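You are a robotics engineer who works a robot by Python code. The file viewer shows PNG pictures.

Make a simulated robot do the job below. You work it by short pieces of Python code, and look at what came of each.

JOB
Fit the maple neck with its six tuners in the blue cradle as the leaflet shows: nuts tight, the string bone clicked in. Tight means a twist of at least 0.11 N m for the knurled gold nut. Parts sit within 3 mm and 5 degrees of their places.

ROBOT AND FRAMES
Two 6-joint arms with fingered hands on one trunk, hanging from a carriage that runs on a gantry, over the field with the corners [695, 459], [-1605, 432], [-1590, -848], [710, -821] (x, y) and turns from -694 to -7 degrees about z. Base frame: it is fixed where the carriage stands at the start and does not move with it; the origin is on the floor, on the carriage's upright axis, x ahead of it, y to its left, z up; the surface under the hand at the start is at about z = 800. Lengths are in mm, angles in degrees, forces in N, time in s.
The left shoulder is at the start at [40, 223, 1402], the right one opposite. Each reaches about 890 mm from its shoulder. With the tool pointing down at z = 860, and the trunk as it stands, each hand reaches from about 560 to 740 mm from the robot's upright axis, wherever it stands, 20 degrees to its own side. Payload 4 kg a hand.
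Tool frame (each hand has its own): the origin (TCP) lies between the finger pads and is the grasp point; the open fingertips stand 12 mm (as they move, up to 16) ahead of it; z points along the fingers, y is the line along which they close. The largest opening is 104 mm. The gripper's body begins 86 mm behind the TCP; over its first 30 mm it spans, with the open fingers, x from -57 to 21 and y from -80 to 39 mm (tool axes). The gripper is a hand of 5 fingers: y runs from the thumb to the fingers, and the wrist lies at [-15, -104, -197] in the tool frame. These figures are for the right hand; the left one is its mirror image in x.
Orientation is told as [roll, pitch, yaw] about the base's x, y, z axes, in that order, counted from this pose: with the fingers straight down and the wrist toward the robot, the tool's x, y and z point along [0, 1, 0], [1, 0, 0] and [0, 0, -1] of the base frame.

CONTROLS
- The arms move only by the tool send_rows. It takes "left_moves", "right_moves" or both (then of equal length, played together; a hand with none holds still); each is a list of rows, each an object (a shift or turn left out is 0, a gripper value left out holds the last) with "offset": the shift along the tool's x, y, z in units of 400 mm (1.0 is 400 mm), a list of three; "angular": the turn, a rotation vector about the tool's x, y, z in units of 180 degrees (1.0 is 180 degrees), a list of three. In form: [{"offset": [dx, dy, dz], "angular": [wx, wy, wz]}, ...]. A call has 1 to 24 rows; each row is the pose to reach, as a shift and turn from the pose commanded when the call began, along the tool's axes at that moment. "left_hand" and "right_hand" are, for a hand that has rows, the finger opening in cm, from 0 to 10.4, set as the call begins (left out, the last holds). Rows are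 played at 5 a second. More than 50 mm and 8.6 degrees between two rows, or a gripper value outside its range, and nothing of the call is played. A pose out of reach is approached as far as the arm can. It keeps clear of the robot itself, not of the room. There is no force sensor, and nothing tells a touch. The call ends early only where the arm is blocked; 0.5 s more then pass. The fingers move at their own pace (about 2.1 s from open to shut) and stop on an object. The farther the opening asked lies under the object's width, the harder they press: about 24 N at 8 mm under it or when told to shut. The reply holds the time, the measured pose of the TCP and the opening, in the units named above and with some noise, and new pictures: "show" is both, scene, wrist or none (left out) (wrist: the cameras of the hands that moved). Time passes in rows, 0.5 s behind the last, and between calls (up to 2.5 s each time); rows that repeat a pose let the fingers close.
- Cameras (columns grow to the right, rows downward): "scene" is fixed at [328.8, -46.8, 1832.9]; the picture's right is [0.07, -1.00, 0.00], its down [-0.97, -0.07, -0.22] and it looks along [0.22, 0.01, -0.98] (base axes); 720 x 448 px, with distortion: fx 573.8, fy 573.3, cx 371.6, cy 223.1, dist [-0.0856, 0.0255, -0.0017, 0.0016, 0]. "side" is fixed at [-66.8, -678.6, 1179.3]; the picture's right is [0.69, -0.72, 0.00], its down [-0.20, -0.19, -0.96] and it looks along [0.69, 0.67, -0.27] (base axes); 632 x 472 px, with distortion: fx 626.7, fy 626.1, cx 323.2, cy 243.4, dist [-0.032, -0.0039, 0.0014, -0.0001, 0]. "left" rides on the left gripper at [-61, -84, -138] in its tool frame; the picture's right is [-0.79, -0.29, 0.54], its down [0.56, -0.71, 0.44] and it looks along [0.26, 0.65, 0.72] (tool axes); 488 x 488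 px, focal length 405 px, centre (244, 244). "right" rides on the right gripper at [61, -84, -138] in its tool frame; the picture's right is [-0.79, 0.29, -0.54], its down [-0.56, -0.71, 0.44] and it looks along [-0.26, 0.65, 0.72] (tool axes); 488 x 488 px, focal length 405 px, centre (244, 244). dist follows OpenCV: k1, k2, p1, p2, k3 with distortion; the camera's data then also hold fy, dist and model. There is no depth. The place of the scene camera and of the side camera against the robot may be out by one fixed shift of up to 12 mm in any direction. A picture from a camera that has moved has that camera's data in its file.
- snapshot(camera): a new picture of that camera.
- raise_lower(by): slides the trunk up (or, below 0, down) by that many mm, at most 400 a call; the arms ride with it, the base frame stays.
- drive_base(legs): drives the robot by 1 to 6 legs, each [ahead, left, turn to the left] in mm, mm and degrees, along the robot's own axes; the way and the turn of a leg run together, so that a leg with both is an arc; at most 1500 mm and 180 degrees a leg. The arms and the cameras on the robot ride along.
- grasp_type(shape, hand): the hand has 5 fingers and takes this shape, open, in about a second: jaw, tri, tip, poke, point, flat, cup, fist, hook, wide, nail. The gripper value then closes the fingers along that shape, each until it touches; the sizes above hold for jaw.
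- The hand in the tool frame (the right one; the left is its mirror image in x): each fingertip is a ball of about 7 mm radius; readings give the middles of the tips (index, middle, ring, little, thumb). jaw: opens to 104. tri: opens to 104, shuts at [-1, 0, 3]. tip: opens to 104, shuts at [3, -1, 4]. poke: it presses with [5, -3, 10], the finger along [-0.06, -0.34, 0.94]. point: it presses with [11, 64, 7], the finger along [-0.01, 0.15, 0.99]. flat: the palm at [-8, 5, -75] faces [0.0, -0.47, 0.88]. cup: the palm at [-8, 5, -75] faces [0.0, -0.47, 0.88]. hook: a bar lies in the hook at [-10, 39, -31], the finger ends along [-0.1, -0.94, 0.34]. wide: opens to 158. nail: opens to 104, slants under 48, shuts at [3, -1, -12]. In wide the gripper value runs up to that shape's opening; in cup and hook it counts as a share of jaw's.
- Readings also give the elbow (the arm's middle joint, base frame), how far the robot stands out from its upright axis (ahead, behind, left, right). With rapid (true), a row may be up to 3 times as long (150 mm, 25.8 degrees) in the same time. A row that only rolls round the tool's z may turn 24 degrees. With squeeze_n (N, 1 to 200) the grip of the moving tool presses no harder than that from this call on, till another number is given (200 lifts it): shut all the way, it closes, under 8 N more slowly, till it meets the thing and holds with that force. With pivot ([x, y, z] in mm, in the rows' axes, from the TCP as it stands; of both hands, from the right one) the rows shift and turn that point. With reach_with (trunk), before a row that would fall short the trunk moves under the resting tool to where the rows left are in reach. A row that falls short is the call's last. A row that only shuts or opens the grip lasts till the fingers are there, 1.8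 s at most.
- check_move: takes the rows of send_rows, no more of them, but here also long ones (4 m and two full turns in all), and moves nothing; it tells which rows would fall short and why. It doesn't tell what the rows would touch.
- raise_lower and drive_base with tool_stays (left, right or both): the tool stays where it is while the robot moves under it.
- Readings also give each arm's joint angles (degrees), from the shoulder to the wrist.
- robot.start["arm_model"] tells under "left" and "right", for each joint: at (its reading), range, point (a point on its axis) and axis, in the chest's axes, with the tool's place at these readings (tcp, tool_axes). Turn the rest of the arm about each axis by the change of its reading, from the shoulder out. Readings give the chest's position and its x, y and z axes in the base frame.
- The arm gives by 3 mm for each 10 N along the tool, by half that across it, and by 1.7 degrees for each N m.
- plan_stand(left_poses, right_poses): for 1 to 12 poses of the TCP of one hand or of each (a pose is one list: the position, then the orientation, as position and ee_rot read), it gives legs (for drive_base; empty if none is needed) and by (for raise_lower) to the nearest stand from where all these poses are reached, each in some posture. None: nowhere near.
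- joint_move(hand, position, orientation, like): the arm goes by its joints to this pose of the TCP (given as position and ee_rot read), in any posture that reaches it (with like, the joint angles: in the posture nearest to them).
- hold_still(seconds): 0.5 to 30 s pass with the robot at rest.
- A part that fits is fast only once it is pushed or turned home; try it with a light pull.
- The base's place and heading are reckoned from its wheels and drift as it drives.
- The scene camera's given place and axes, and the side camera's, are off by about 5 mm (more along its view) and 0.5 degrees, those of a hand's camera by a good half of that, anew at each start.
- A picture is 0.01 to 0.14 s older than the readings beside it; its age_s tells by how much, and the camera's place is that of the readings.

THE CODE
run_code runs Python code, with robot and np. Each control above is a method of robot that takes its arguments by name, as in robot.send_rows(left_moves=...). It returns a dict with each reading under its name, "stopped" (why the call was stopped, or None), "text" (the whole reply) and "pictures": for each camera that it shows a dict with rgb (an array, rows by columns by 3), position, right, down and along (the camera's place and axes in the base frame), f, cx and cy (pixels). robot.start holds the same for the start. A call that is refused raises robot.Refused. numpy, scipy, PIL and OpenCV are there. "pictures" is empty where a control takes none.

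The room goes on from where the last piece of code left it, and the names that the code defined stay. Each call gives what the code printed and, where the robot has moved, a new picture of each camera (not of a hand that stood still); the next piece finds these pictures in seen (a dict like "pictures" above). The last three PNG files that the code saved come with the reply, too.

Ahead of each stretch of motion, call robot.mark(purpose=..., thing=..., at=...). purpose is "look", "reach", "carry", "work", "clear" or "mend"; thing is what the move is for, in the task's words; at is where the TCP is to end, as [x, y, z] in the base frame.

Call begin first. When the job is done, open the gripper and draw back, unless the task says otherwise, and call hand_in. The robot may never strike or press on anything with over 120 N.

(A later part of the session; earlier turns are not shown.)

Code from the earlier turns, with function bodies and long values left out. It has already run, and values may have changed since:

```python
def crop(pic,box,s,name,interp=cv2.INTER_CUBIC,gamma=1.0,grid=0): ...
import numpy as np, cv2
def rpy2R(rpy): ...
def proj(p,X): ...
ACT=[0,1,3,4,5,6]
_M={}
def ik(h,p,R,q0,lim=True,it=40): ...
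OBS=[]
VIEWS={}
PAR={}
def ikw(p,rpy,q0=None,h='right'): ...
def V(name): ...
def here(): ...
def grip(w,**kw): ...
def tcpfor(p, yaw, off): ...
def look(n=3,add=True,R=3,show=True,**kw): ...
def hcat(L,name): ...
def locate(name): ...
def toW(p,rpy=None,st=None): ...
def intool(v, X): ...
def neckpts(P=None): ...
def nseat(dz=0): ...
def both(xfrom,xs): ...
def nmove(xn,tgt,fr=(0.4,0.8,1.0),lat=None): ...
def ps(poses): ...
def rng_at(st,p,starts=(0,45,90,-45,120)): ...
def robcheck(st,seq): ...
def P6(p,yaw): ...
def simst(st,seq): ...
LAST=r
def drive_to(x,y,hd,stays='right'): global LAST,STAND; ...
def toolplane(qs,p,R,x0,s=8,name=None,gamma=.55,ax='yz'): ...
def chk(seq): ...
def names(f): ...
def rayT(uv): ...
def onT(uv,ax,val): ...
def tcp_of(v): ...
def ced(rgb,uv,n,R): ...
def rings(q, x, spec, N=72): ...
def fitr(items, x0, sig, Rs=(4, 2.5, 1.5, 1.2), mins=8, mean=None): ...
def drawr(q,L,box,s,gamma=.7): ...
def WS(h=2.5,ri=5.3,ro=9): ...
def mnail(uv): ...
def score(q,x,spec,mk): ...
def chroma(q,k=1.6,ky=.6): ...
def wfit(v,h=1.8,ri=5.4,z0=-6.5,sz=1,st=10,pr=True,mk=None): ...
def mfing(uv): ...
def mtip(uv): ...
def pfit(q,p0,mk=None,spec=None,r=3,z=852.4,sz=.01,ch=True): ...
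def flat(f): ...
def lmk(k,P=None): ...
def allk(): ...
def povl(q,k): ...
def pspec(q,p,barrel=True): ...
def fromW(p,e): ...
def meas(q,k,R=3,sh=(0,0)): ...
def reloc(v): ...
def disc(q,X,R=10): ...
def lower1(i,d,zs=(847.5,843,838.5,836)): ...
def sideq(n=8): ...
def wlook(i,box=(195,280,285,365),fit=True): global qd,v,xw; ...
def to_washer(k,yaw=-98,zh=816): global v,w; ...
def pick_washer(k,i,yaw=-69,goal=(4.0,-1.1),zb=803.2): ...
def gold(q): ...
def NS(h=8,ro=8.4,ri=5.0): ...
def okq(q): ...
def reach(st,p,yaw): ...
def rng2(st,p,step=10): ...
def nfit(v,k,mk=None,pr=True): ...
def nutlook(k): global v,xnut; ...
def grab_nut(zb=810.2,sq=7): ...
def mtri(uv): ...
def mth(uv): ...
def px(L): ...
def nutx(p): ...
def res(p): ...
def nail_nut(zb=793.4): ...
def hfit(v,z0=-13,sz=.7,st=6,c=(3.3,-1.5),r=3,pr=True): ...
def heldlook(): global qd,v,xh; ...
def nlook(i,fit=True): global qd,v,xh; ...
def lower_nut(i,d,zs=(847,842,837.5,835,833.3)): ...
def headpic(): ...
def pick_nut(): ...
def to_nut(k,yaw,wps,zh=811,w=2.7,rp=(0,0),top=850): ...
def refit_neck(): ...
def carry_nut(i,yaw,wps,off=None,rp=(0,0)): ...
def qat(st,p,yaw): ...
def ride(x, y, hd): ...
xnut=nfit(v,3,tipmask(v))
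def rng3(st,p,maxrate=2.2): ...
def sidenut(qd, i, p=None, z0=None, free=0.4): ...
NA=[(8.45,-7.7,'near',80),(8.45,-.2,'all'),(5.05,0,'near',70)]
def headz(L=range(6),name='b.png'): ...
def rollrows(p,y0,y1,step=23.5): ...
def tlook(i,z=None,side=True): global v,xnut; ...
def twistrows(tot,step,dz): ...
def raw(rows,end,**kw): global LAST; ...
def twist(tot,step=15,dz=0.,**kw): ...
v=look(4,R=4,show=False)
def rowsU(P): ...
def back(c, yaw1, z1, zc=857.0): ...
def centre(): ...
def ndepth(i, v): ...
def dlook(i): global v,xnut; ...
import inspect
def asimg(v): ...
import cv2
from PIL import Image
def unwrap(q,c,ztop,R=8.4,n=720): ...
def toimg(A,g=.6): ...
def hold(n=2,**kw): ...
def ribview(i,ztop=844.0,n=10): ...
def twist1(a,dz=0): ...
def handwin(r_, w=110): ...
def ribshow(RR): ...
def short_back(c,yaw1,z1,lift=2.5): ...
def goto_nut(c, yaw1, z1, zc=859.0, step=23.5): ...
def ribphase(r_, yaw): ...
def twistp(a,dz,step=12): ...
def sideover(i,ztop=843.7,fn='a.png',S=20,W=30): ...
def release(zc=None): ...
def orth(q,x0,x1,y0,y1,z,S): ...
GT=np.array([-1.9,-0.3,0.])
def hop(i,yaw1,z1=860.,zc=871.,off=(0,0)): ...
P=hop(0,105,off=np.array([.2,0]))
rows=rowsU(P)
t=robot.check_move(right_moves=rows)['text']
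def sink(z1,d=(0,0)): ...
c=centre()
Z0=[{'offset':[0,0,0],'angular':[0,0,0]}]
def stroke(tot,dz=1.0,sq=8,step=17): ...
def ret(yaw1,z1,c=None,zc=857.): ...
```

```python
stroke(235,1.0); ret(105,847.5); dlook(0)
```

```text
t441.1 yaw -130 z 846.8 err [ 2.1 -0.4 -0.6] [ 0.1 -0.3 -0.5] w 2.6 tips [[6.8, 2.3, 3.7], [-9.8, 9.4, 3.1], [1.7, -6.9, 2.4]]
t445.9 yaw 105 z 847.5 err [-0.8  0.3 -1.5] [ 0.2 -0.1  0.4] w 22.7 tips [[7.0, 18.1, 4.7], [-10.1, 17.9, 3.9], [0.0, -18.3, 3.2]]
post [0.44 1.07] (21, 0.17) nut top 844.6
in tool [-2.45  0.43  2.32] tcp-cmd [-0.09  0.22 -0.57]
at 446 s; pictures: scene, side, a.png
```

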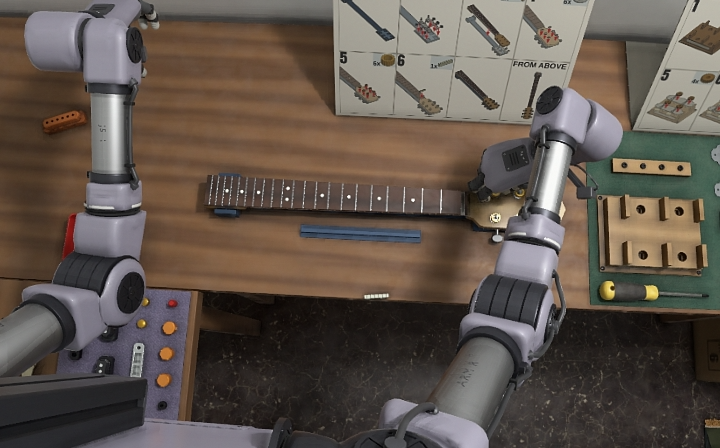

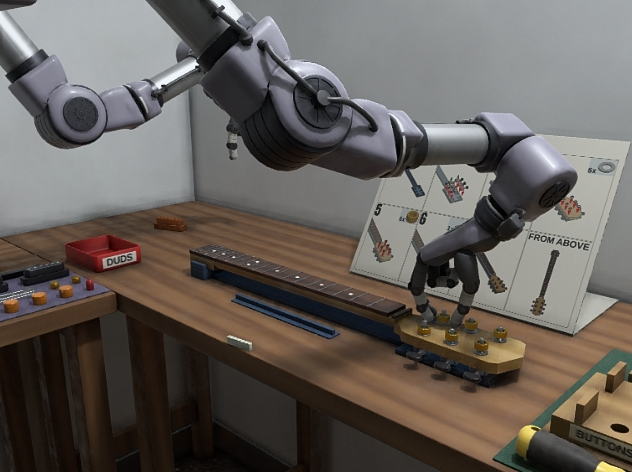

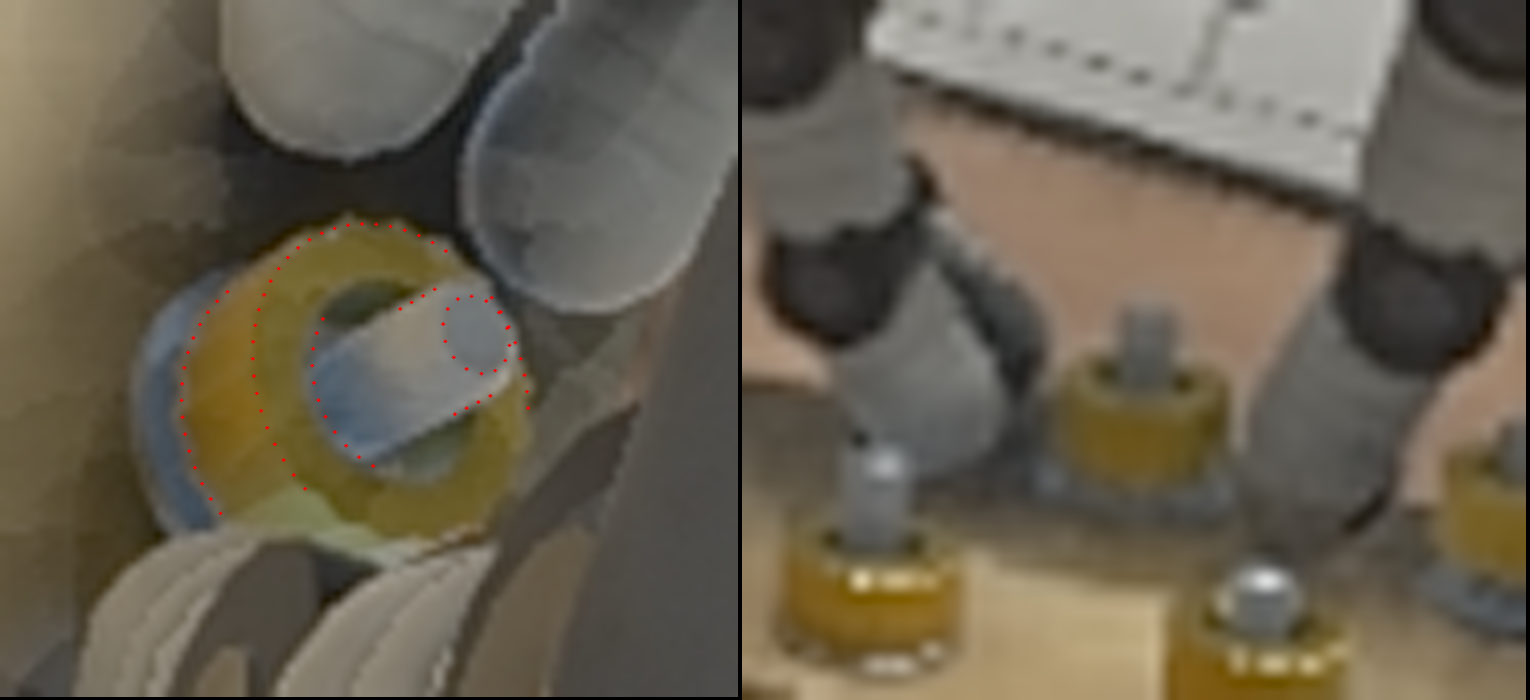

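```python
def dlook(i,n=10):
    global v,xnut,rlast
    v=look(n,R=4,show=False,sig=(.6,.1)); locate(v); q=V(v); xnut,xp,mk=ndepth(i,v); X=lmk('q%d'%i)
    rlast=(v,xp,unwrap(q,xp[:2],xnut[2])); g=here(); e=rpy2R(g[3:]).T@(toW(LAST['right_position'])-g[:3]); it=intool(v,xnut[:3])
    print(v,'in tool',it,'cmd frame',np.round(it+e,1),'ribs',ribphase(rlast,g[5]))
    a=drawr(q,[(xnut,NA,mk),(xp,[('side',3,-1.2,-4.5),(2.0,0,'all')],None)],(190,285,280,370),8.2,gamma=.6)
    qd=sideq(8); u=proj(qd,X-[0,0,10])[0].astype(int); b=crop(qd,(u[0]-28,u[1]-28,u[0]+28,u[1]+22),14,None,gamma=.7); hcat([a,b],'a.png')
grip(0,squeeze_n=8); twist(235,16,1.0); ret(105,847.0); dlook(0)
```

```text
t447.4 rows1 cmd [ 617.49 -249.5   847.5     0.      0.    105.  ] err [-0.96  0.14 -1.7 ] [0.02 0.32 0.3 ] w 9.1 tips [[6.1, 9.6, 2.8], [-9.6, 8.3, 4.3], [0.1, -13.7, 2.7]] chest [171.1, 156.7, 1387.7] m 11.0
t451.3 yaw -130 z 846.5 err [ 1.  -0.4 -0.6] [ 0.  -0.2  0.1] w 6.1 tips [[6.3, 5.4, 3.1], [-9.8, 8.9, 4.6], [-0.1, -11.5, 2.0]]
t455.9 yaw 105 z 847.0 err [-0.7  0.1 -0.7] [ 0.   0.  -0.2] w 20.9 tips [[7.2, 18.3, 3.8], [-9.9, 18.4, 4.0], [0.4, -18.4, 3.5]]
post [0.89 0.53] (23, 0.21) nut top 843.9
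v135 in tool [-2.11  0.34  2.82] cmd frame [-1.5  0.6  3.5] ribs [(18.8, 2.5), (6.3, 1.7), (15.3, 4.0)]
at 456 s; pictures: scene, side, a.png
```

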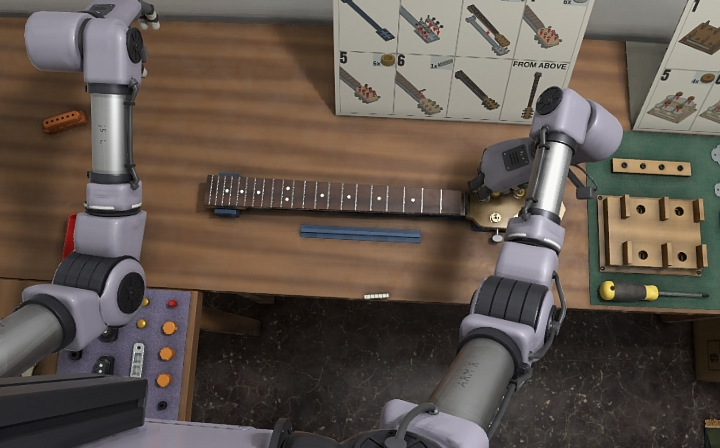

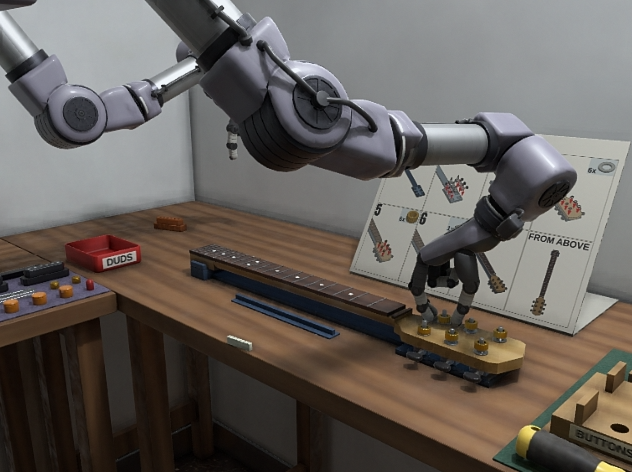

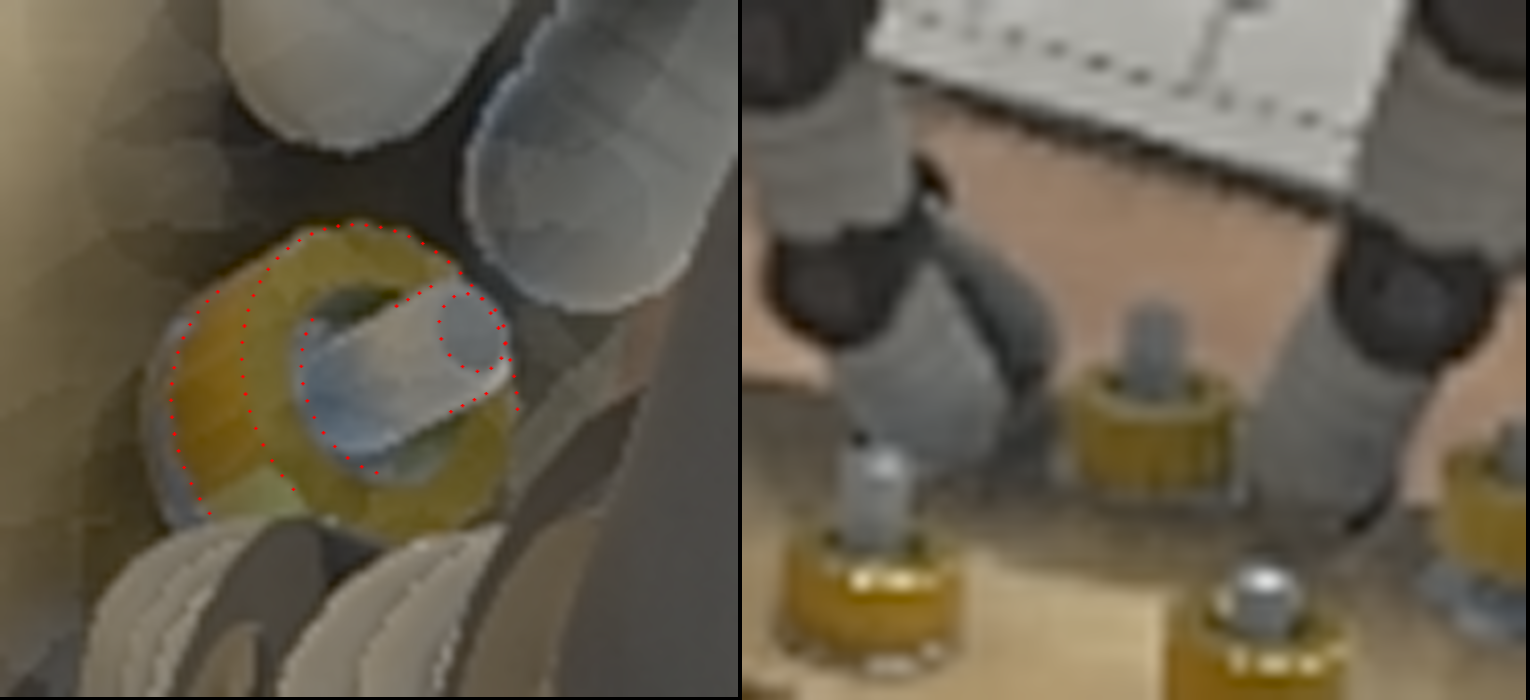

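```python
def ease():
    # let go, with the press taken off
    g=here(); z=max(g[2],toW(LAST['right_position'])[2])+.5; P=[np.r_[g[:2],z,g[3:]]]*4
    return raw(rowsU(P),P[-1],right_hand=2.2)
grip(0,squeeze_n=24); twistp(100,3.2,14); ease(); dlook(0); refit_neck()
```

```text
t456.6 rows1 cmd [ 617.49 -249.5   847.      0.      0.    105.  ] err [-0.16  0.34 -0.2 ] [-0.12  0.07  0.3 ] w 10.3 tips [[5.4, 12.4, 5.7], [-10.5, 11.0, 4.4], [0.4, -15.7, 3.3]] chest [171.0, 156.7, 1387.7] m 11.1
t458.8 yaw 5 z 843.8 err [ 2.3 -3.   6.1] [-0.5 -0.4  0.2] w 1.8 tips [[6.0, 6.2, 2.9], [-10.1, -3.6, -1.9], [-1.9, -6.1, 0.2]]
t460.1 yaw 5 z 850.4 err [ 2.   1.6 -1.1] [-0.3  0.   0. ] w 22.6 tips [[7.5, 17.5, 4.7], [-10.2, 18.5, 4.0], [-0.1, -20.3, 4.1]]
post [ 0.89 -0.99] (22, 0.16) nut top 843.9
v136 in tool [-3.42 -1.06  4.43] cmd frame [-2.   1.1  5.5] ribs [(11.2, 1.7), (16.5, 0.3), (6.0, 2.4)]
e0 [ 0.1 -0.2] e1 [ 0.1 -0.2] e2 [ 0.  -0.3] e3 [ 0.1 -0.2] e4 [ 0.1 -0. ] e5 [ 0.2 -0.1] e6 [ 0.2 -0.3] e7 [0.2 0. ] e8 [ 0.5 -0.2]
at 460 s; pictures: scene, right, side, a.png
```

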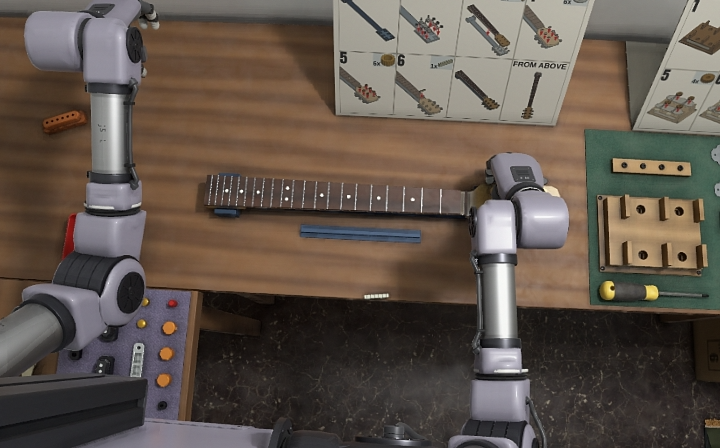

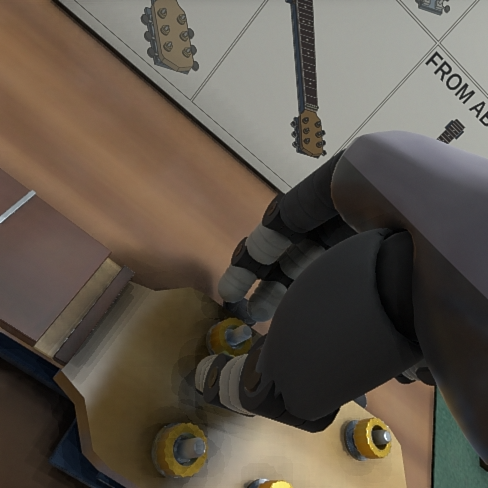

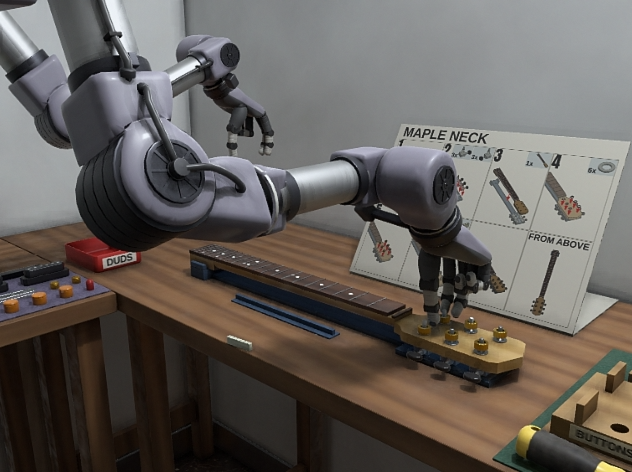

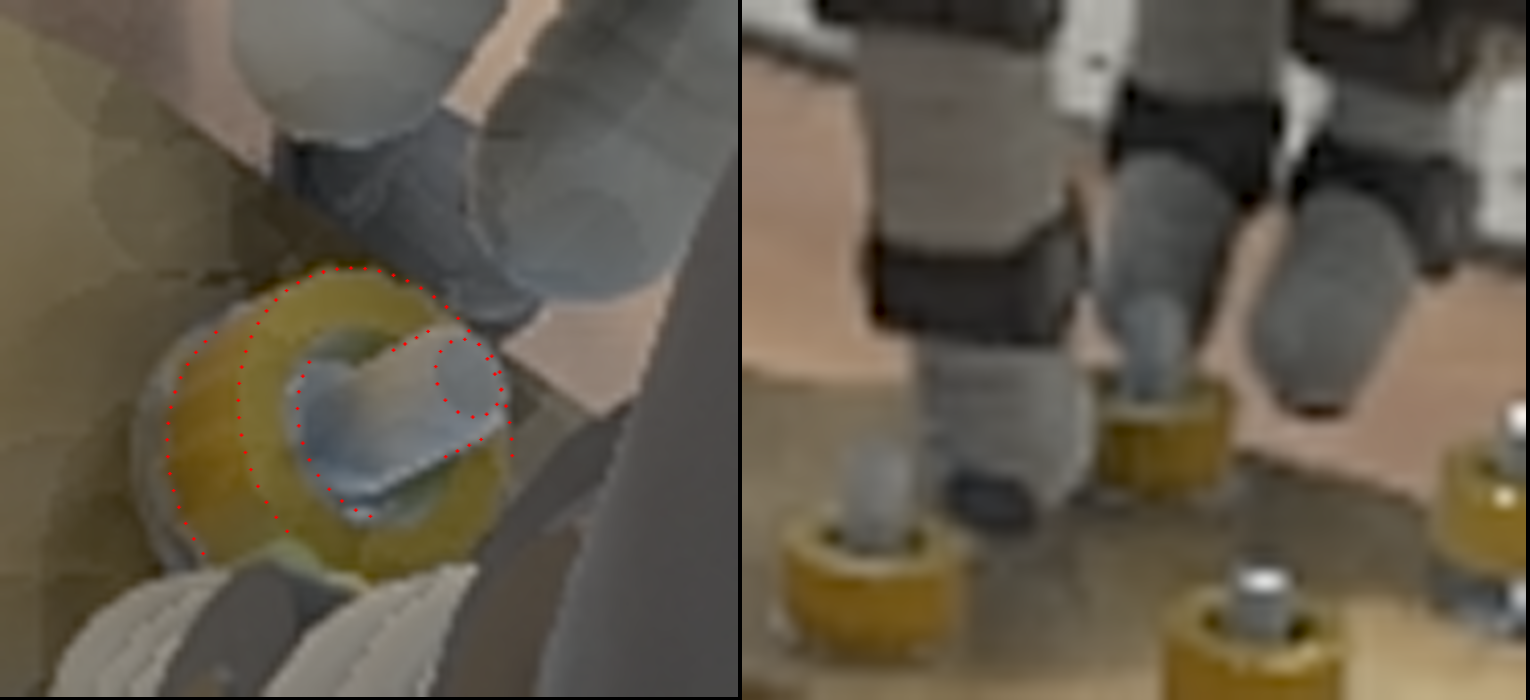

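```python
def nip(a=52,press=4.5,step=10,z0=846.0,d=(0,0)):
    g=here()
    if abs(g[2]-z0)>.7 or np.any(d): P=[np.r_[g[:2]+d,z0,g[3:]]]; raw(rowsU(P),P[-1])
    g=here(); c=g[:3]+rpy2R(g[3:])@GT; end=np.r_[tcpfor(c,g[5]-a,GT)-[0,0,press],g[3:5],g[5]-a]
    n=int(np.ceil((a-8)/step)); Aa=np.r_[8,np.linspace(8,a,n+1)[1:]]
    rows=Z0*3+[{'offset':[0,0,press*k/400],'angular':[0,0,0]} for k in (.5,1)]+[{'offset':[0,0,press/400],'angular':[0,0,float(x/180)]} for x in Aa]
    return raw(rows,end,pivot=[float(GT[0]),float(GT[1]),0],right_hand=0,squeeze_n=24)
r0=rlast; nip(52); vq=look(6,R=4,show=False,sig=(.6,.1)); crop(V(vq),(190,270,290,370),7,'b.png',gamma=.55); sideover(0,843.7,'c.png',S=14); ease(); dlook(0)
```

```text
t460.6 yaw 5 z 846.0 err [ 1.1  0.1 -0.7] [-0.3  0.   0. ] w 24.2 tips [[7.5, 17.5, 4.7], [-10.2, 18.5, 4.0], [-0.1, -18.9, 2.9]]
t463.7 yaw -47 z 841.5 err [3.1 1.3 4. ] [ 0.2 -0.4  0.6] w 4.0 tips [[5.2, -2.3, -0.2], [-9.7, 8.7, 1.9], [1.5, -6.8, 1.8]]
0 [7.1 7.6 2. ]
1 [  3.9 -10.7  -0.1]
4 [ 1.3  8.3 -0. ]
t465.0 yaw -47 z 846.0 err [ 0.1  0.6 -0.8] [-0.2  0.1  0.1] w 23.7 tips [[6.4, 17.9, 4.3], [-9.8, 18.1, 4.5], [-2.2, -22.4, 2.8]]
post [-2.41 -1.32] (22, 0.14) nut top 843.7
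v138 in tool [-4.13  0.3   1.91] cmd frame [-3.7 -0.   2.7] ribs [(14.2, 2.0), (1.7, 1.0), (11.4, 2.5)]
at 465 s; pictures: scene, right, side, b.png, c.png, a.png
```

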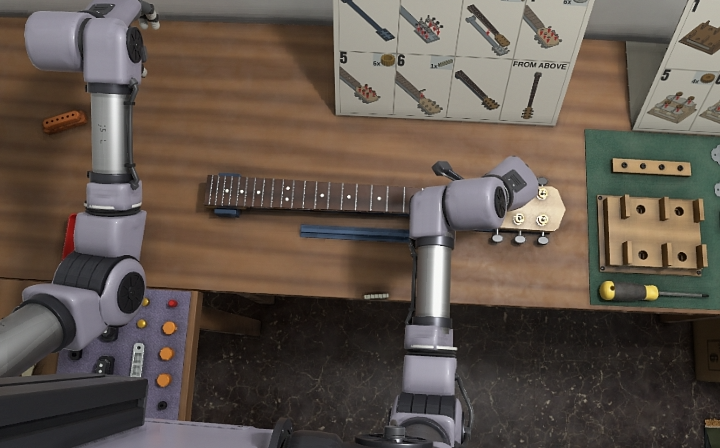

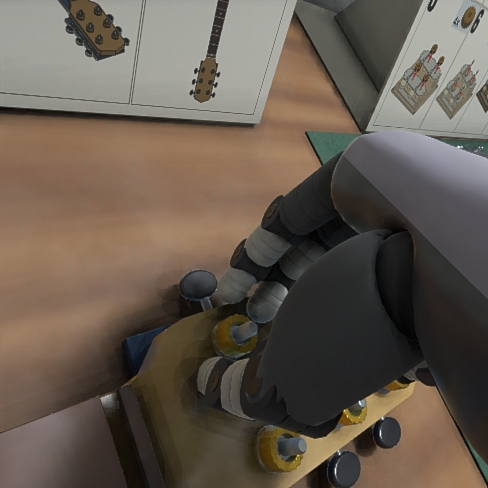

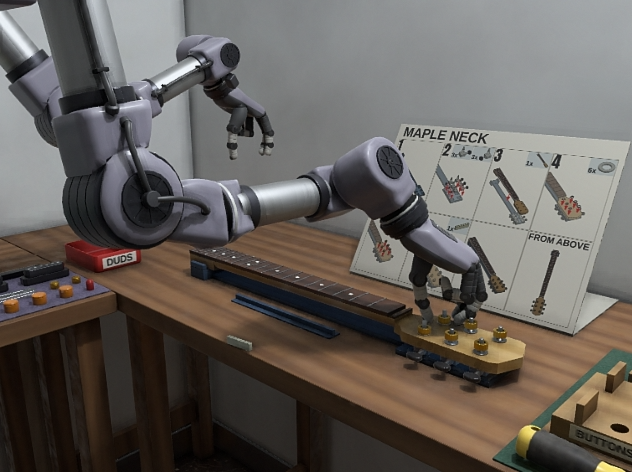

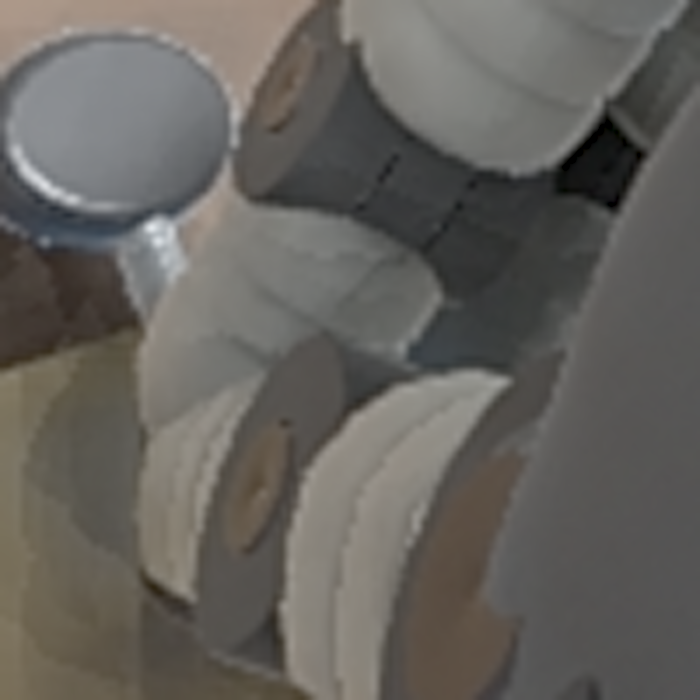

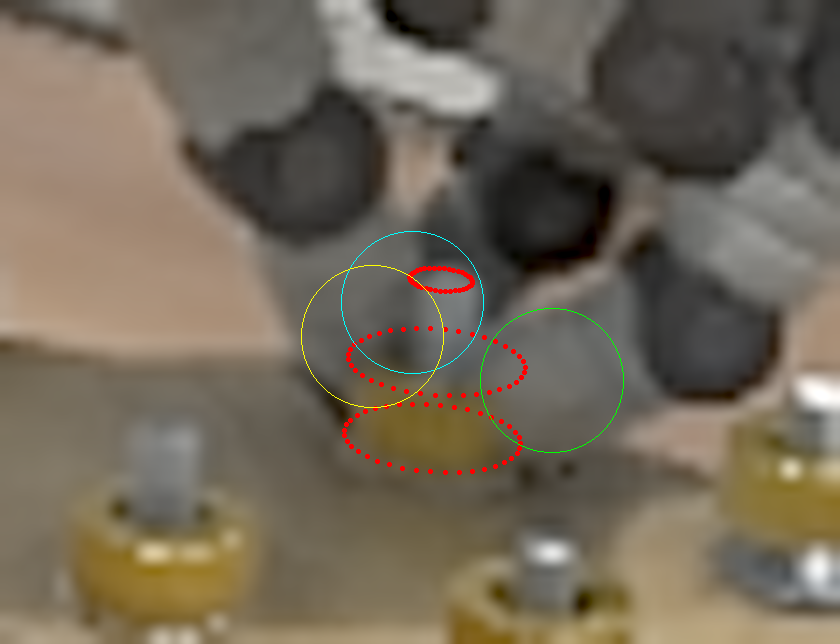

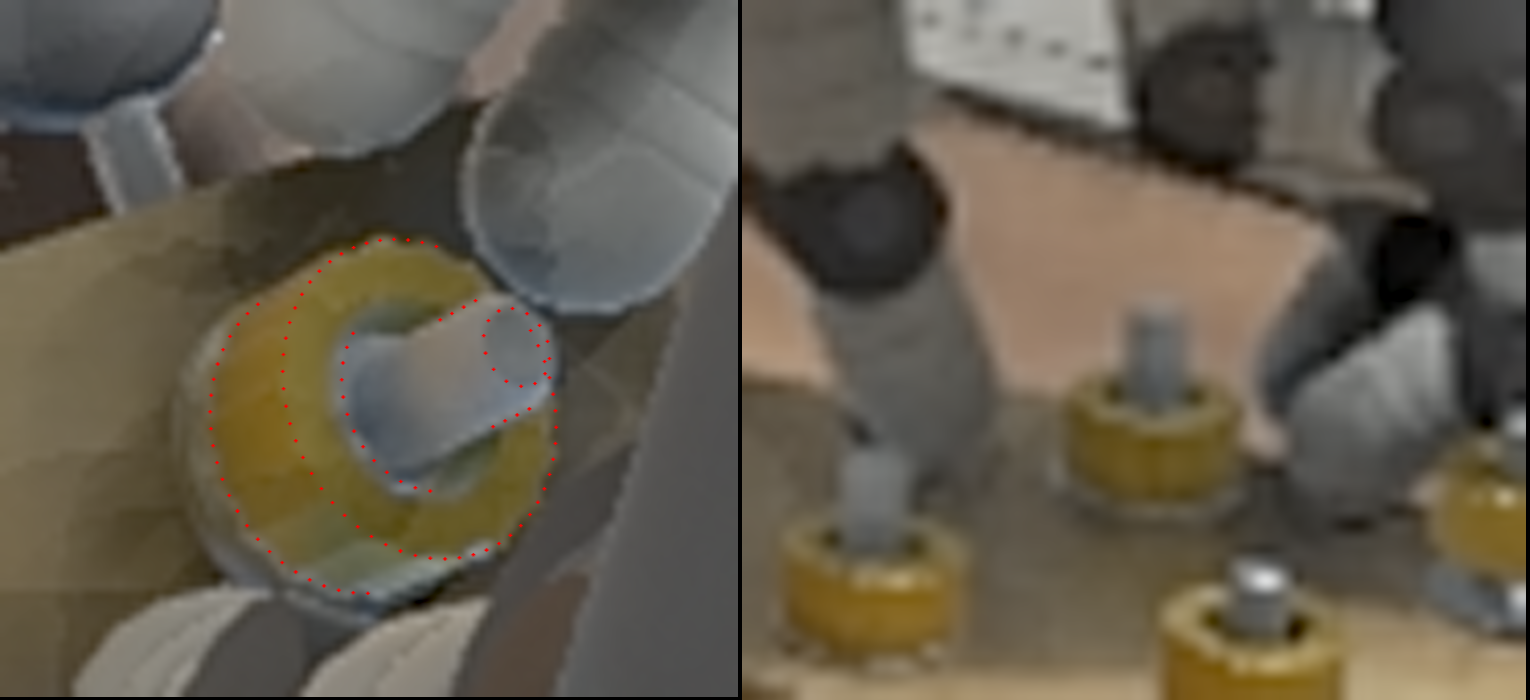

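```python
from scipy.spatial.transform import Rotation as Rot
from scipy.optimize import least_squares
print([k for k in PAR.keys()][:12], [k for k in VIEWS['v137'].keys()] if isinstance(VIEWS['v137'],dict) else type(VIEWS['v137']))
q=V('v137'); print({k:(np.round(x,3) if k!='rgb' else None) for k,x in q.items() if not isinstance(x,(str,dict,type(None)))})
print([ (k,np.round(lmk(k))) for k in set(o[1] for o in OBS) if k[0] not in 'eq'][:60])
hcat([crop(V('v137'),(0,0,488,488),1.5,None),crop(V('v138'),(0,0,488,488),1.5,None)],'a.png')
```

```text
['cam_scene', 'cam_side', 'cam_right', 'n_0right', 'cam_left', 'n_0left', 'shift', 'cr', 'nk', 'sp', 'dz', 'dy'] ['position', 'right', 'down', 'along', 'f', 'cx', 'cy', 'age_s', 'rgb', 'tcp', 'rot', 'cmd', 'cam', 'stand']
{'position': array([ 610.07, -141.96,  983.23]), 'right': array([-0.38, -0.75,  0.54]), 'down': array([-0.89,  0.13, -0.44]), 'along': array([ 0.26, -0.65, -0.71]), 'f': np.float64(405.0), 'cx': np.float64(244.0), 'cy': np.float64(244.0), 'age_s': np.float64(0.023), 'rgb': None, 'tcp': array([ 624.13, -246.97,  845.5 ]), 'rot': array([  0.2,  -0.4, -46.5]), 'cmd': array([ 620.99, -248.22,  841.5 ,    0.  ,    0.  ,  -47.  ]), 'stand': np.int64(7)}
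[('w5', array([535.,  86., 813.])), ('p3', array([ 572., -252.,  811.])), ('d4', array([699., 122., 825.])), ('d8', array([ 711., -101.,  825.])), ('d5', array([709.,  60., 825.])), ('p4', array([ 572., -294.,  811.])), ('d0', array([707., 230., 825.])), ('h5', array([ 689., -333.,  814.])), ('w1', array([537., -66., 813.])), ('d3', array([719., 122., 825.])), ('d6', array([710.,  12., 825.])), ('t5', array([ 468., -325.,  814.])), ('t6', array([ 612., -406.,  814.])), ('d7', array([710., -41., 825.])), ('p5', array([ 572., -336.,  811.])), ('p0', array([ 620., -252.,  811.])), ('d2', array([708., 174., 825.])), ('w4', array([533.,  49., 813.])), ('w2', array([536., -30., 813.])), ('h4', array([ 689., -291.,  814.])), ('h1', array([ 737., -290.,  814.])), ('h2', array([ 737., -332.,  814.])), ('h3', array([ 689., -249.,  814.])), ('p2', array([ 620., -336.,  811.])), ('h0', array([ 736., -248.,  814.])), ('p1', array([ 620., -294.,  811.])), ('w3', array([536.,   6., 813.])), ('d1', array([708., 204., 825.])), ('w0', array([ 537., -102.,  813.]))]
at 465 s; pictures: a.png
```

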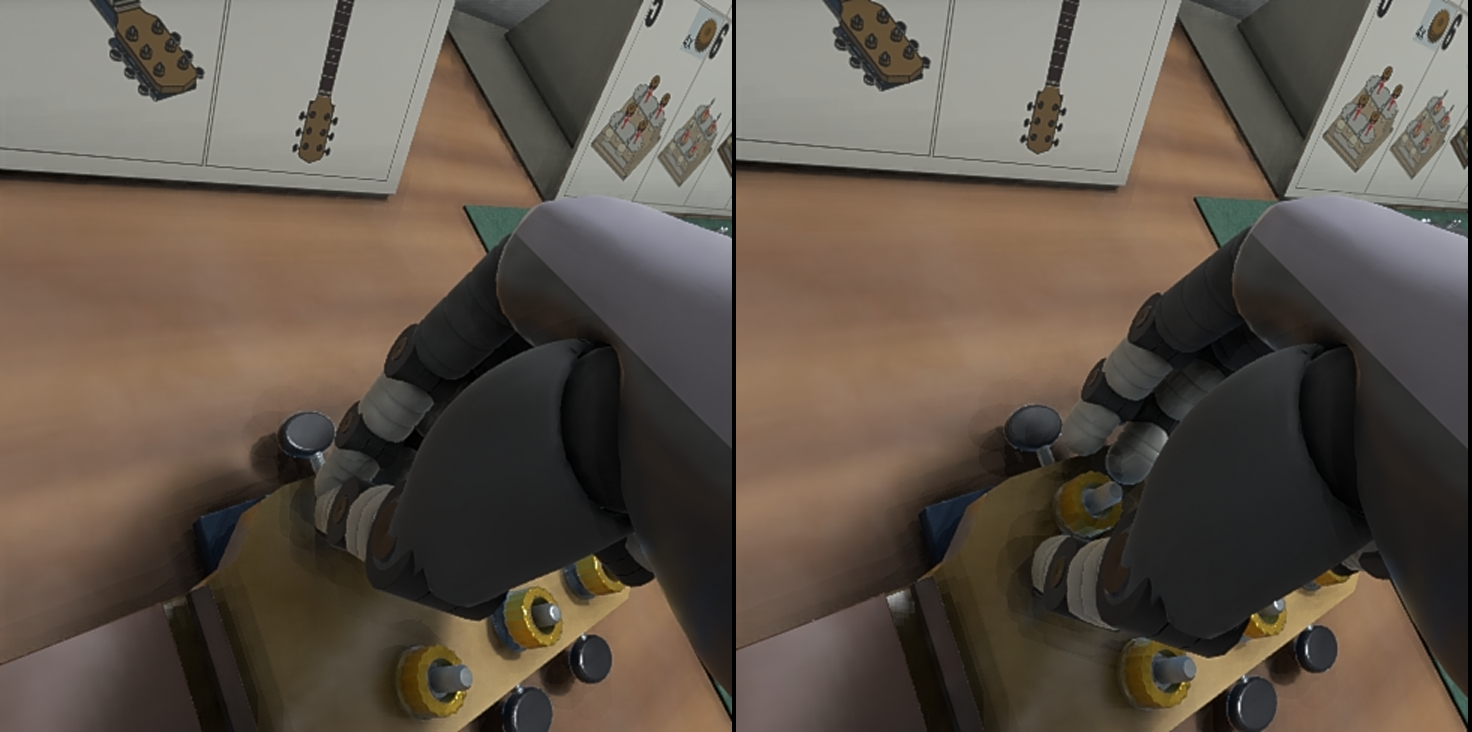

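```python
def fk(qd):
    am=robot.start['arm_model']['right']; T=np.eye(4); AX=[];PT=[]
    for j in range(7):
        a=np.array(am['axis'][j],float); p=np.array(am['point'][j],float)
        if not a.any(): continue
        a/=np.linalg.norm(a); AX.append(T[:3,:3]@a); PT.append(T[:3,:3]@p+T[:3,3])
        R=Rot.from_rotvec(a*np.radians(qd[j]-am['at'][j])).as_matrix(); M=np.eye(4); M[:3,:3]=R; M[:3,3]=p-R@p; T=T@M
    t=T[:3,:3]@np.array(am['tcp'])+T[:3,3]
    J=np.array([np.r_[np.cross(a,t-p),a] for a,p in zip(AX,PT)]).T
    return t,J
def relpose(va,vb,polys):
    qa,qb=V(va),V(vb); ga,gb=[cv2.cvtColor(np.clip(np.asarray(q_['rgb']),0,255).astype(np.uint8),cv2.COLOR_RGB2GRAY) for q_ in (qa,qb)]
    X=[];U=[]
    for poly,(p0,n) in polys:
        m=np.zeros(ga.shape,np.uint8); cv2.fillPoly(m,[np.array(poly,np.int32)],255); f=cv2.goodFeaturesToTrack(ga,60,.03,6,mask=m)
        if f is None: continue
        f2,st,er=cv2.calcOpticalFlowPyrLK(ga,gb,f,None,winSize=(15,15),maxLevel=2); f3,_,_=cv2.calcOpticalFlowPyrLK(gb,ga,f2,None,winSize=(15,15),maxLevel=2)
        for a,b,c in zip(f[:,0],f2[:,0],f3[:,0]):
            if np.linalg.norm(a-c)>.1: continue
            d=qa['along']+qa['right']*(a[0]-qa['cx'])/qa['f']+qa['down']*(a[1]-qa['cy'])/qa['f']; X.append(qa['position']+d*np.dot(np.array(p0)-qa['position'],n)/np.dot(d,n)); U.append(b)
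    X=np.array(X);U=np.array(U); t0=np.array(qa['tcp']); Ra=np.c_[qa['right'],qa['down'],qa['along']]
    def res(x):
        R=Rot.from_rotvec(np.radians(x[3:])).as_matrix(); c=t0+x[:3]+R@(qa['position']-t0); Y=(X-c)@(R@Ra); return (np.c_[qa['cx']+qa['f']*Y[:,0]/Y[:,2],qa['cy']+qa['f']*Y[:,1]/Y[:,2]]-U).ravel()
    s=least_squares(res,np.zeros(6),loss='soft_l1',f_scale=.15); sd=np.sqrt(np.diag(np.linalg.inv(s.jac.T@s.jac)))*np.sqrt(np.mean(s.fun**2))
    print(len(X),'rms',np.sqrt(np.mean(s.fun**2)).round(2),'move',s.x.round(2),'sd',sd.round(2)); return s.x
for tilt in (15,25,35):
    nl=np.array([-np.cos(np.radians(tilt)),0,np.sin(np.radians(tilt))])
    x=relpose('v137','v138',[([(8,8),(290,8),(262,135),(8,118)],([770,0,802],nl)),([(425,8),(480,8),(480,135),(385,128)],([775,0,802],nl)),([(300,128),(330,128),(330,155),(300,155)],([0,0,801],[0,0,1])),([(120,330),(160,330),(150,375),(120,375)],([0,0,808],[0,0,1])),([(180,268),(225,268),(220,305),(180,305)],([0,0,816],[0,0,1]))])
    t,J=fk(LAST['right_joint angles']); dq=np.degrees(np.linalg.solve(J,-np.r_[x[:3],np.radians(x[3:])])); print('loaded-free joints',dq.round(2))
print(J.round(2))
```

```text
116 rms 0.98 move [-3.27 -1.79  1.28  0.14  0.72 -0.4 ] sd [0.41 0.18 0.59 0.05 0.22 0.07]
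loaded-free joints [ 0.08 -0.32 -0.52 -0.53  1.24  0.15]
116 rms 0.99 move [-3.35 -1.86  1.04  0.14  0.61 -0.39] sd [0.37 0.18 0.66 0.05 0.23 0.06]
loaded-free joints [ 0.16 -0.34 -0.52 -0.5   1.08  0.05]
116 rms 0.99 move [-3.4  -1.93  0.74  0.14  0.5  -0.39] sd [0.39 0.19 0.7  0.05 0.23 0.06]
loaded-free joints [ 0.23 -0.35 -0.5  -0.47  0.9  -0.06]
[[ 541.63    6.03  219.26   -2.25  204.64   33.92]
 [   0.   -527.71   65.61  165.9    41.6    15.31]
 [ 409.85  181.34  384.87 -120.83   70.97    8.96]
 [   0.     -1.      0.01    1.      0.01    0.41]
 [  -1.      0.     -0.99    0.     -0.87   -0.44]
 [   0.      0.03    0.17   -0.01    0.48   -0.8 ]]
at 465 s; pictures: none, as the robot has not moved
```

```python
refit_neck(); r1=rlast
def shift_tool(dx,dy,z=None):
    g=here(); e=g.copy(); e[:3]+=rpy2R(g[3:])@np.array([dx,dy,0.]); e[2]=g[2] if z is None else z; return e
e=shift_tool(-2.0,0,846.0); raw(rowsU([e]),e)
grip(0.4,squeeze_n=24); hold(3); s0=ribview(0,843.7); print(ribphase(s0,-47))
twistp(30,2.0,11); s1=ribview(0,843.7); print(ribphase(s1,-77))
toimg(np.vstack([np.roll(a[2],200,axis=1)[:,:480] for a in (r1,s0,s1)])).resize((1440,900),Image.BICUBIC).save('a.png')
hcat([crop(V(r_[0]),(180,285,280,380),5,None,gamma=.6) for r_ in (r1,s0,s1)],'b.png')
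```

```text
e0 [ 0.  -0.9] e1 [-0.1 -0.8] e2 [-0.2 -0.8] e3 [-0.2 -1. ] e4 [-0.3 -1. ] e5 [-0.1 -0.9] e6 [-0.2 -0.7] e7 [-0.4 -1.1] 
t465.7 yaw -47 z 846.0 err [-0.4  1.5  0.4] [0.1 0.2 0.1] w 21.4 tips [[6.4, 17.9, 4.3], [-9.8, 18.1, 4.5], [0.1, -21.1, 3.6]]
Traceback (most recent call last):
  File "code220", line 5, in <module>
    grip(0.4,squeeze_n=24); hold(3); s0=ribview(0,843.7); print(ribphase(s0,-47))
    ~~~~^^^^^^^^^^^^^^^^^^
  File "code14", line 6, in ikw
    c,A=chestT(); return ik(h,A.T@(np.array(p,float)-c),A.T@rpy2R(rpy),qn if q0 is None else q0)
                         ~~^^^^^^^^^^^^^^^^^^^^^^^^^^^^^^^^^^^^^^^^^^^^^^^^^^^^^^^^^^^^^^^^^^^^^
TypeError: fk() takes 1 positional argument but 3 were given
at 466 s; pictures: scene, side
```

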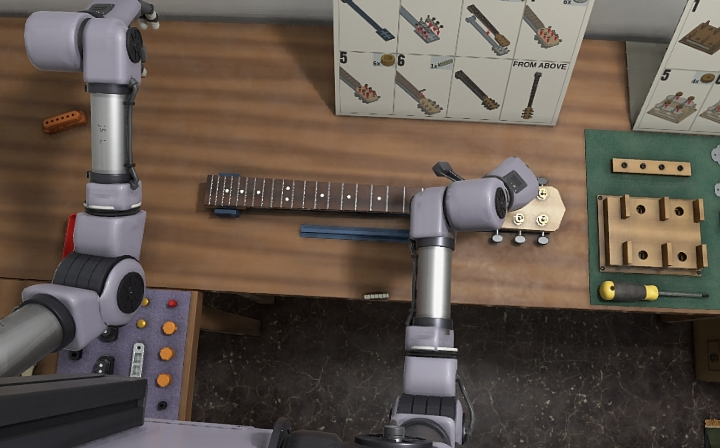

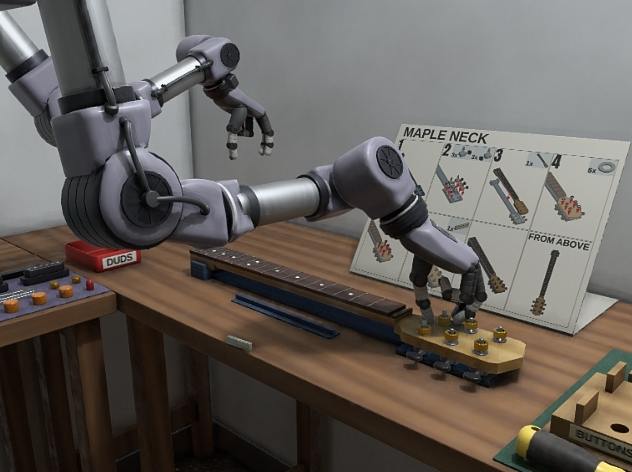

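```python
import dis, gc, types
cands=[o for o in gc.get_objects() if isinstance(o,types.FunctionType) and o.__name__=='fk']; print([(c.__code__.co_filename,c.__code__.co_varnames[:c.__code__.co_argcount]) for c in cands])
import linecache
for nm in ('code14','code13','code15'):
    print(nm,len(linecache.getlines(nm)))
def users(name):
    out=[]
    for k,f in list(globals().items()):
        if isinstance(f,types.FunctionType) and f.__globals__ is globals():
            def has(c): return name in c.co_names or any(has(x) for x in c.co_consts if isinstance(x,types.CodeType))
            if has(f.__code__): out.append((k,f.__code__.co_filename))
    return out
print(users('fk')); print(LAST['clock'],LAST['right_gripper_width'])
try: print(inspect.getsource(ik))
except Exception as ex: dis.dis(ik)
```

```text
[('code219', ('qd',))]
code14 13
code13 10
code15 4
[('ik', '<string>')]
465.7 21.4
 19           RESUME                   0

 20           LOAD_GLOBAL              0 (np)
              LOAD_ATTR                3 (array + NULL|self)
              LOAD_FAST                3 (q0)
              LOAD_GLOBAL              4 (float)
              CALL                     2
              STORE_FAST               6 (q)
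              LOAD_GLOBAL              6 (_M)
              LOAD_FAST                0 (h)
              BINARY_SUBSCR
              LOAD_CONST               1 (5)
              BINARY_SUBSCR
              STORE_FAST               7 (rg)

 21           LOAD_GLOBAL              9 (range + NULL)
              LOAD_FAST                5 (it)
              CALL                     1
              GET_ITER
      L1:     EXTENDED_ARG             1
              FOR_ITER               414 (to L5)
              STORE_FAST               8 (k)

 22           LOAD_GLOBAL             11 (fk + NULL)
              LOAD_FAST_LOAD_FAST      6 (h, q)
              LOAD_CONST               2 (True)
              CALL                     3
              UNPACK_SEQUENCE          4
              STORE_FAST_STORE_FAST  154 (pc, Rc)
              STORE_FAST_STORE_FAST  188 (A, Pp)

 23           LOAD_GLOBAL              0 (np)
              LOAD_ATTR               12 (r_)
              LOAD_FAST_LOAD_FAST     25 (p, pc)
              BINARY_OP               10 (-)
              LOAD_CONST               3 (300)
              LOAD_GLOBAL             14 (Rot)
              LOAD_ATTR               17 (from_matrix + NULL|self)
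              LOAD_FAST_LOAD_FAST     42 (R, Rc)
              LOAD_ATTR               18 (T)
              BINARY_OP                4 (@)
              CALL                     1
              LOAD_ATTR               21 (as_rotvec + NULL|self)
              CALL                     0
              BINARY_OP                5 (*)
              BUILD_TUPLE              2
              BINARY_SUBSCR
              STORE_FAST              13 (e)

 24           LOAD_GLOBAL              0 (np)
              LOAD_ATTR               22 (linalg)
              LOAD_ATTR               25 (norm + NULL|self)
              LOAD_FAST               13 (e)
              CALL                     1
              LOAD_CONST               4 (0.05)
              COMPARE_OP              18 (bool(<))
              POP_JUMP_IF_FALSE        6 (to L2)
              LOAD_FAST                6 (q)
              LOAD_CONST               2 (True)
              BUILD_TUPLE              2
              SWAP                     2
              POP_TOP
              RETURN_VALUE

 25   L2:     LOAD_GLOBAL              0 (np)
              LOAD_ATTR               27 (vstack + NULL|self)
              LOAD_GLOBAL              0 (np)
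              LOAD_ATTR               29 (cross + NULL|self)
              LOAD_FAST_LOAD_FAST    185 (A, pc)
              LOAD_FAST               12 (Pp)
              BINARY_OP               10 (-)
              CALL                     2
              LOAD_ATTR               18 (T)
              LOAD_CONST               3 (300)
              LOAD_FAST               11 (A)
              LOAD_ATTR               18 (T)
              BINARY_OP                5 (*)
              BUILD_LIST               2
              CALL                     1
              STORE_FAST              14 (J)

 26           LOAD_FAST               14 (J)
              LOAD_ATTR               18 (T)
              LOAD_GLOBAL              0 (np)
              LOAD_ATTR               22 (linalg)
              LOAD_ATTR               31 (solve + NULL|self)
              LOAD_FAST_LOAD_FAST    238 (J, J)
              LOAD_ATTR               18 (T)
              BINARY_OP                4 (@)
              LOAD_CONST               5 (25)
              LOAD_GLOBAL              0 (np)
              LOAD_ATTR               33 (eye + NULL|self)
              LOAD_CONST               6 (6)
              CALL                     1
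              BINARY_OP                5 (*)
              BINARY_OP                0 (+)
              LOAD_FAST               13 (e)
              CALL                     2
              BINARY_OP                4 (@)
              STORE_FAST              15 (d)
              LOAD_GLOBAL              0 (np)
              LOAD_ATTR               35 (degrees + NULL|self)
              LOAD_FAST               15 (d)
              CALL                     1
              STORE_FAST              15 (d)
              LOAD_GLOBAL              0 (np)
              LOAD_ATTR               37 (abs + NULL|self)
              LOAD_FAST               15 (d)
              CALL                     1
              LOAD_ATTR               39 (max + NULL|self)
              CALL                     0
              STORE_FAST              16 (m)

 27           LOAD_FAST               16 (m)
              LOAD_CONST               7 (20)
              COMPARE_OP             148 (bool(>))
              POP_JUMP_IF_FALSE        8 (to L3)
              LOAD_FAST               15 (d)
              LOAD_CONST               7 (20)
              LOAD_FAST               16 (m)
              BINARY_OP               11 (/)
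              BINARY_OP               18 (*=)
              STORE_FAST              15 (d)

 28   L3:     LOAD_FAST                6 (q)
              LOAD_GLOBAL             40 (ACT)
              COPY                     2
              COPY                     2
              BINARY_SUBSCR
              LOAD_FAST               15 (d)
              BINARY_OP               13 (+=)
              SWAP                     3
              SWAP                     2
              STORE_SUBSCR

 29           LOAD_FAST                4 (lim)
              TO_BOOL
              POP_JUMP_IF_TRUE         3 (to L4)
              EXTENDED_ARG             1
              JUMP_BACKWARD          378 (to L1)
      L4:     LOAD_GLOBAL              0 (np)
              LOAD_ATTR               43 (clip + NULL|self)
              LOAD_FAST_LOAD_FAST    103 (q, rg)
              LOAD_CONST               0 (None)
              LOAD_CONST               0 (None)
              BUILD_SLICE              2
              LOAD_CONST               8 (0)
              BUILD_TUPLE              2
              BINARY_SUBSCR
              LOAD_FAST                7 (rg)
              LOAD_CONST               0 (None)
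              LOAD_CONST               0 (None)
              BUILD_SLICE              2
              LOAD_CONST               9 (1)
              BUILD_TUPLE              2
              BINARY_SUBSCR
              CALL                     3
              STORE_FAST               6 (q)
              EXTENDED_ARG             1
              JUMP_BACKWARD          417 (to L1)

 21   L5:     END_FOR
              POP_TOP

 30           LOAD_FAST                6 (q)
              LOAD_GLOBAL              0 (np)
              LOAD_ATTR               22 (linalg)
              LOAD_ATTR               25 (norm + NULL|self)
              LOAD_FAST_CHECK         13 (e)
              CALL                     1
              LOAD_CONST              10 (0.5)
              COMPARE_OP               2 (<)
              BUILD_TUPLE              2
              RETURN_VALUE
at 466 s; pictures: none, as the robot has not moved
```

```python
def fk(h,qd,full=False):
    am_=robot.start['arm_model'][h]; T=np.eye(4); AX=[];PT=[]
    for j in range(7):
        a=np.array(am_['axis'][j],float); p=np.array(am_['point'][j],float)
        if not a.any(): continue
        a/=np.linalg.norm(a); AX.append(T[:3,:3]@a); PT.append(T[:3,:3]@p+T[:3,3])
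        R=Rot.from_rotvec(a*np.radians(qd[j]-am_['at'][j])).as_matrix(); M=np.eye(4); M[:3,:3]=R; M[:3,3]=p-R@p; T=T@M
    t=T[:3,:3]@np.array(am_['tcp'])+T[:3,3]; R=T[:3,:3]@np.array(am_['tool_axes']).T
    return (t,R,np.array(AX),np.array(PT)) if full else (t,R)
print(list(_M.keys()),ACT); g=here(); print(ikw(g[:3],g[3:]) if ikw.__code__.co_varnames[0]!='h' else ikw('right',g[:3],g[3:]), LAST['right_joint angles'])
mine={'hold','stroke','ret','sink','hop','ease','nip','release','orth','unwrap','relpose','A','B','L','RR','J','am','s','t','x','e','g','c','im','P','Z0','A0','r0','r1','nl','dq','rows','ra','rb','rc','rd','rf','rg','rh','ri','rj','rk','rl','rm','rn','ro','re_','va','vb','q','r','n','f','y','toimg','asimg','users','cands','nm','tilt','x3','vq','twist1','twistp'}
def gl(c):
    out={i.argval for i in dis.get_instructions(c) if i.opname=='LOAD_GLOBAL'}
    for k in c.co_consts:
        if isinstance(k,types.CodeType): out|=gl(k)
    return out
for k,f_ in list(globals().items()):
    if isinstance(f_,types.FunctionType) and f_.__globals__ is globals():
        fn=f_.__code__.co_filename
        if (fn=='<string>' or int(fn[4:])<195) and gl(f_.__code__)&mine: print(k,fn,gl(f_.__code__)&mine)
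```

```text
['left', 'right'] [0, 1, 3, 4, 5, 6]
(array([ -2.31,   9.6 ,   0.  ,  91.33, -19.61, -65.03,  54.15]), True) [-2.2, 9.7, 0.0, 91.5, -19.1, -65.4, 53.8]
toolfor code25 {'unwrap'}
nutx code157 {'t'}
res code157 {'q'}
at 466 s; pictures: none, as the robot has not moved
```

```python
print(users('toolfor'))
grip(0.4,squeeze_n=24); hold(2); s0=ribview(0,843.7); print(ribphase(s0,-47))
twistp(30,2.0,11); s1=ribview(0,843.7); print(ribphase(s1,-77))
toimg(np.vstack([np.roll(a[2],200,axis=1)[:,:480] for a in (r1,s0,s1)])).resize((1440,900),Image.BICUBIC).save('a.png')
hcat([crop(V(r_[0]),(180,285,280,380),5,None,gamma=.6) for r_ in (r1,s0,s1)],'b.png')
```

```text
[('carry', 'code43'), ('trim', 'code44'), ('lower', 'code58'), ('carry2', 'code63'), ('insert', 'code69')]
t466.4 rows1 cmd [ 619.53 -249.59  846.      0.      0.    -47.  ] err [ 0.39 -0.58  0.7 ] [ 0.15  0.14 -0.  ] w 11.1 tips [[6.6, 13.8, 4.1], [-9.6, 11.9, 4.9], [-0.3, -15.6, 3.0]] chest [171.2, 156.2, 1387.9] m 32.6
t467.3 yaw -47 z 846.0 err [-0.7  0.9  0. ] [-0.2 -0.1  0.1] w 7.2 tips [[6.0, 8.7, 2.8], [-9.8, 8.6, 4.2], [0.9, -8.1, 1.5]]
v139 post [-1.81 -1.91] (21, 0.26) in tool [-1.62  1.97  1.56]
[(4.0, 0.5), (6.6, 3.1), (9.7, 2.1)]
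t468.5 yaw -77 z 844.0 err [0.1 1.5 1. ] [-0.2  0.1  0.3] w 6.6 tips [[6.0, 8.6, 2.6], [-10.1, 5.1, 3.0], [0.5, -10.0, 2.0]]
v140 post [ 0.7  -1.93] (19, 0.29) in tool [-1.59  1.97  1.56]
[(16.6, 0.5), (2.4, 3.2), (4.7, 3.2)]
at 469 s; pictures: scene, right, side, a.png, b.png
```

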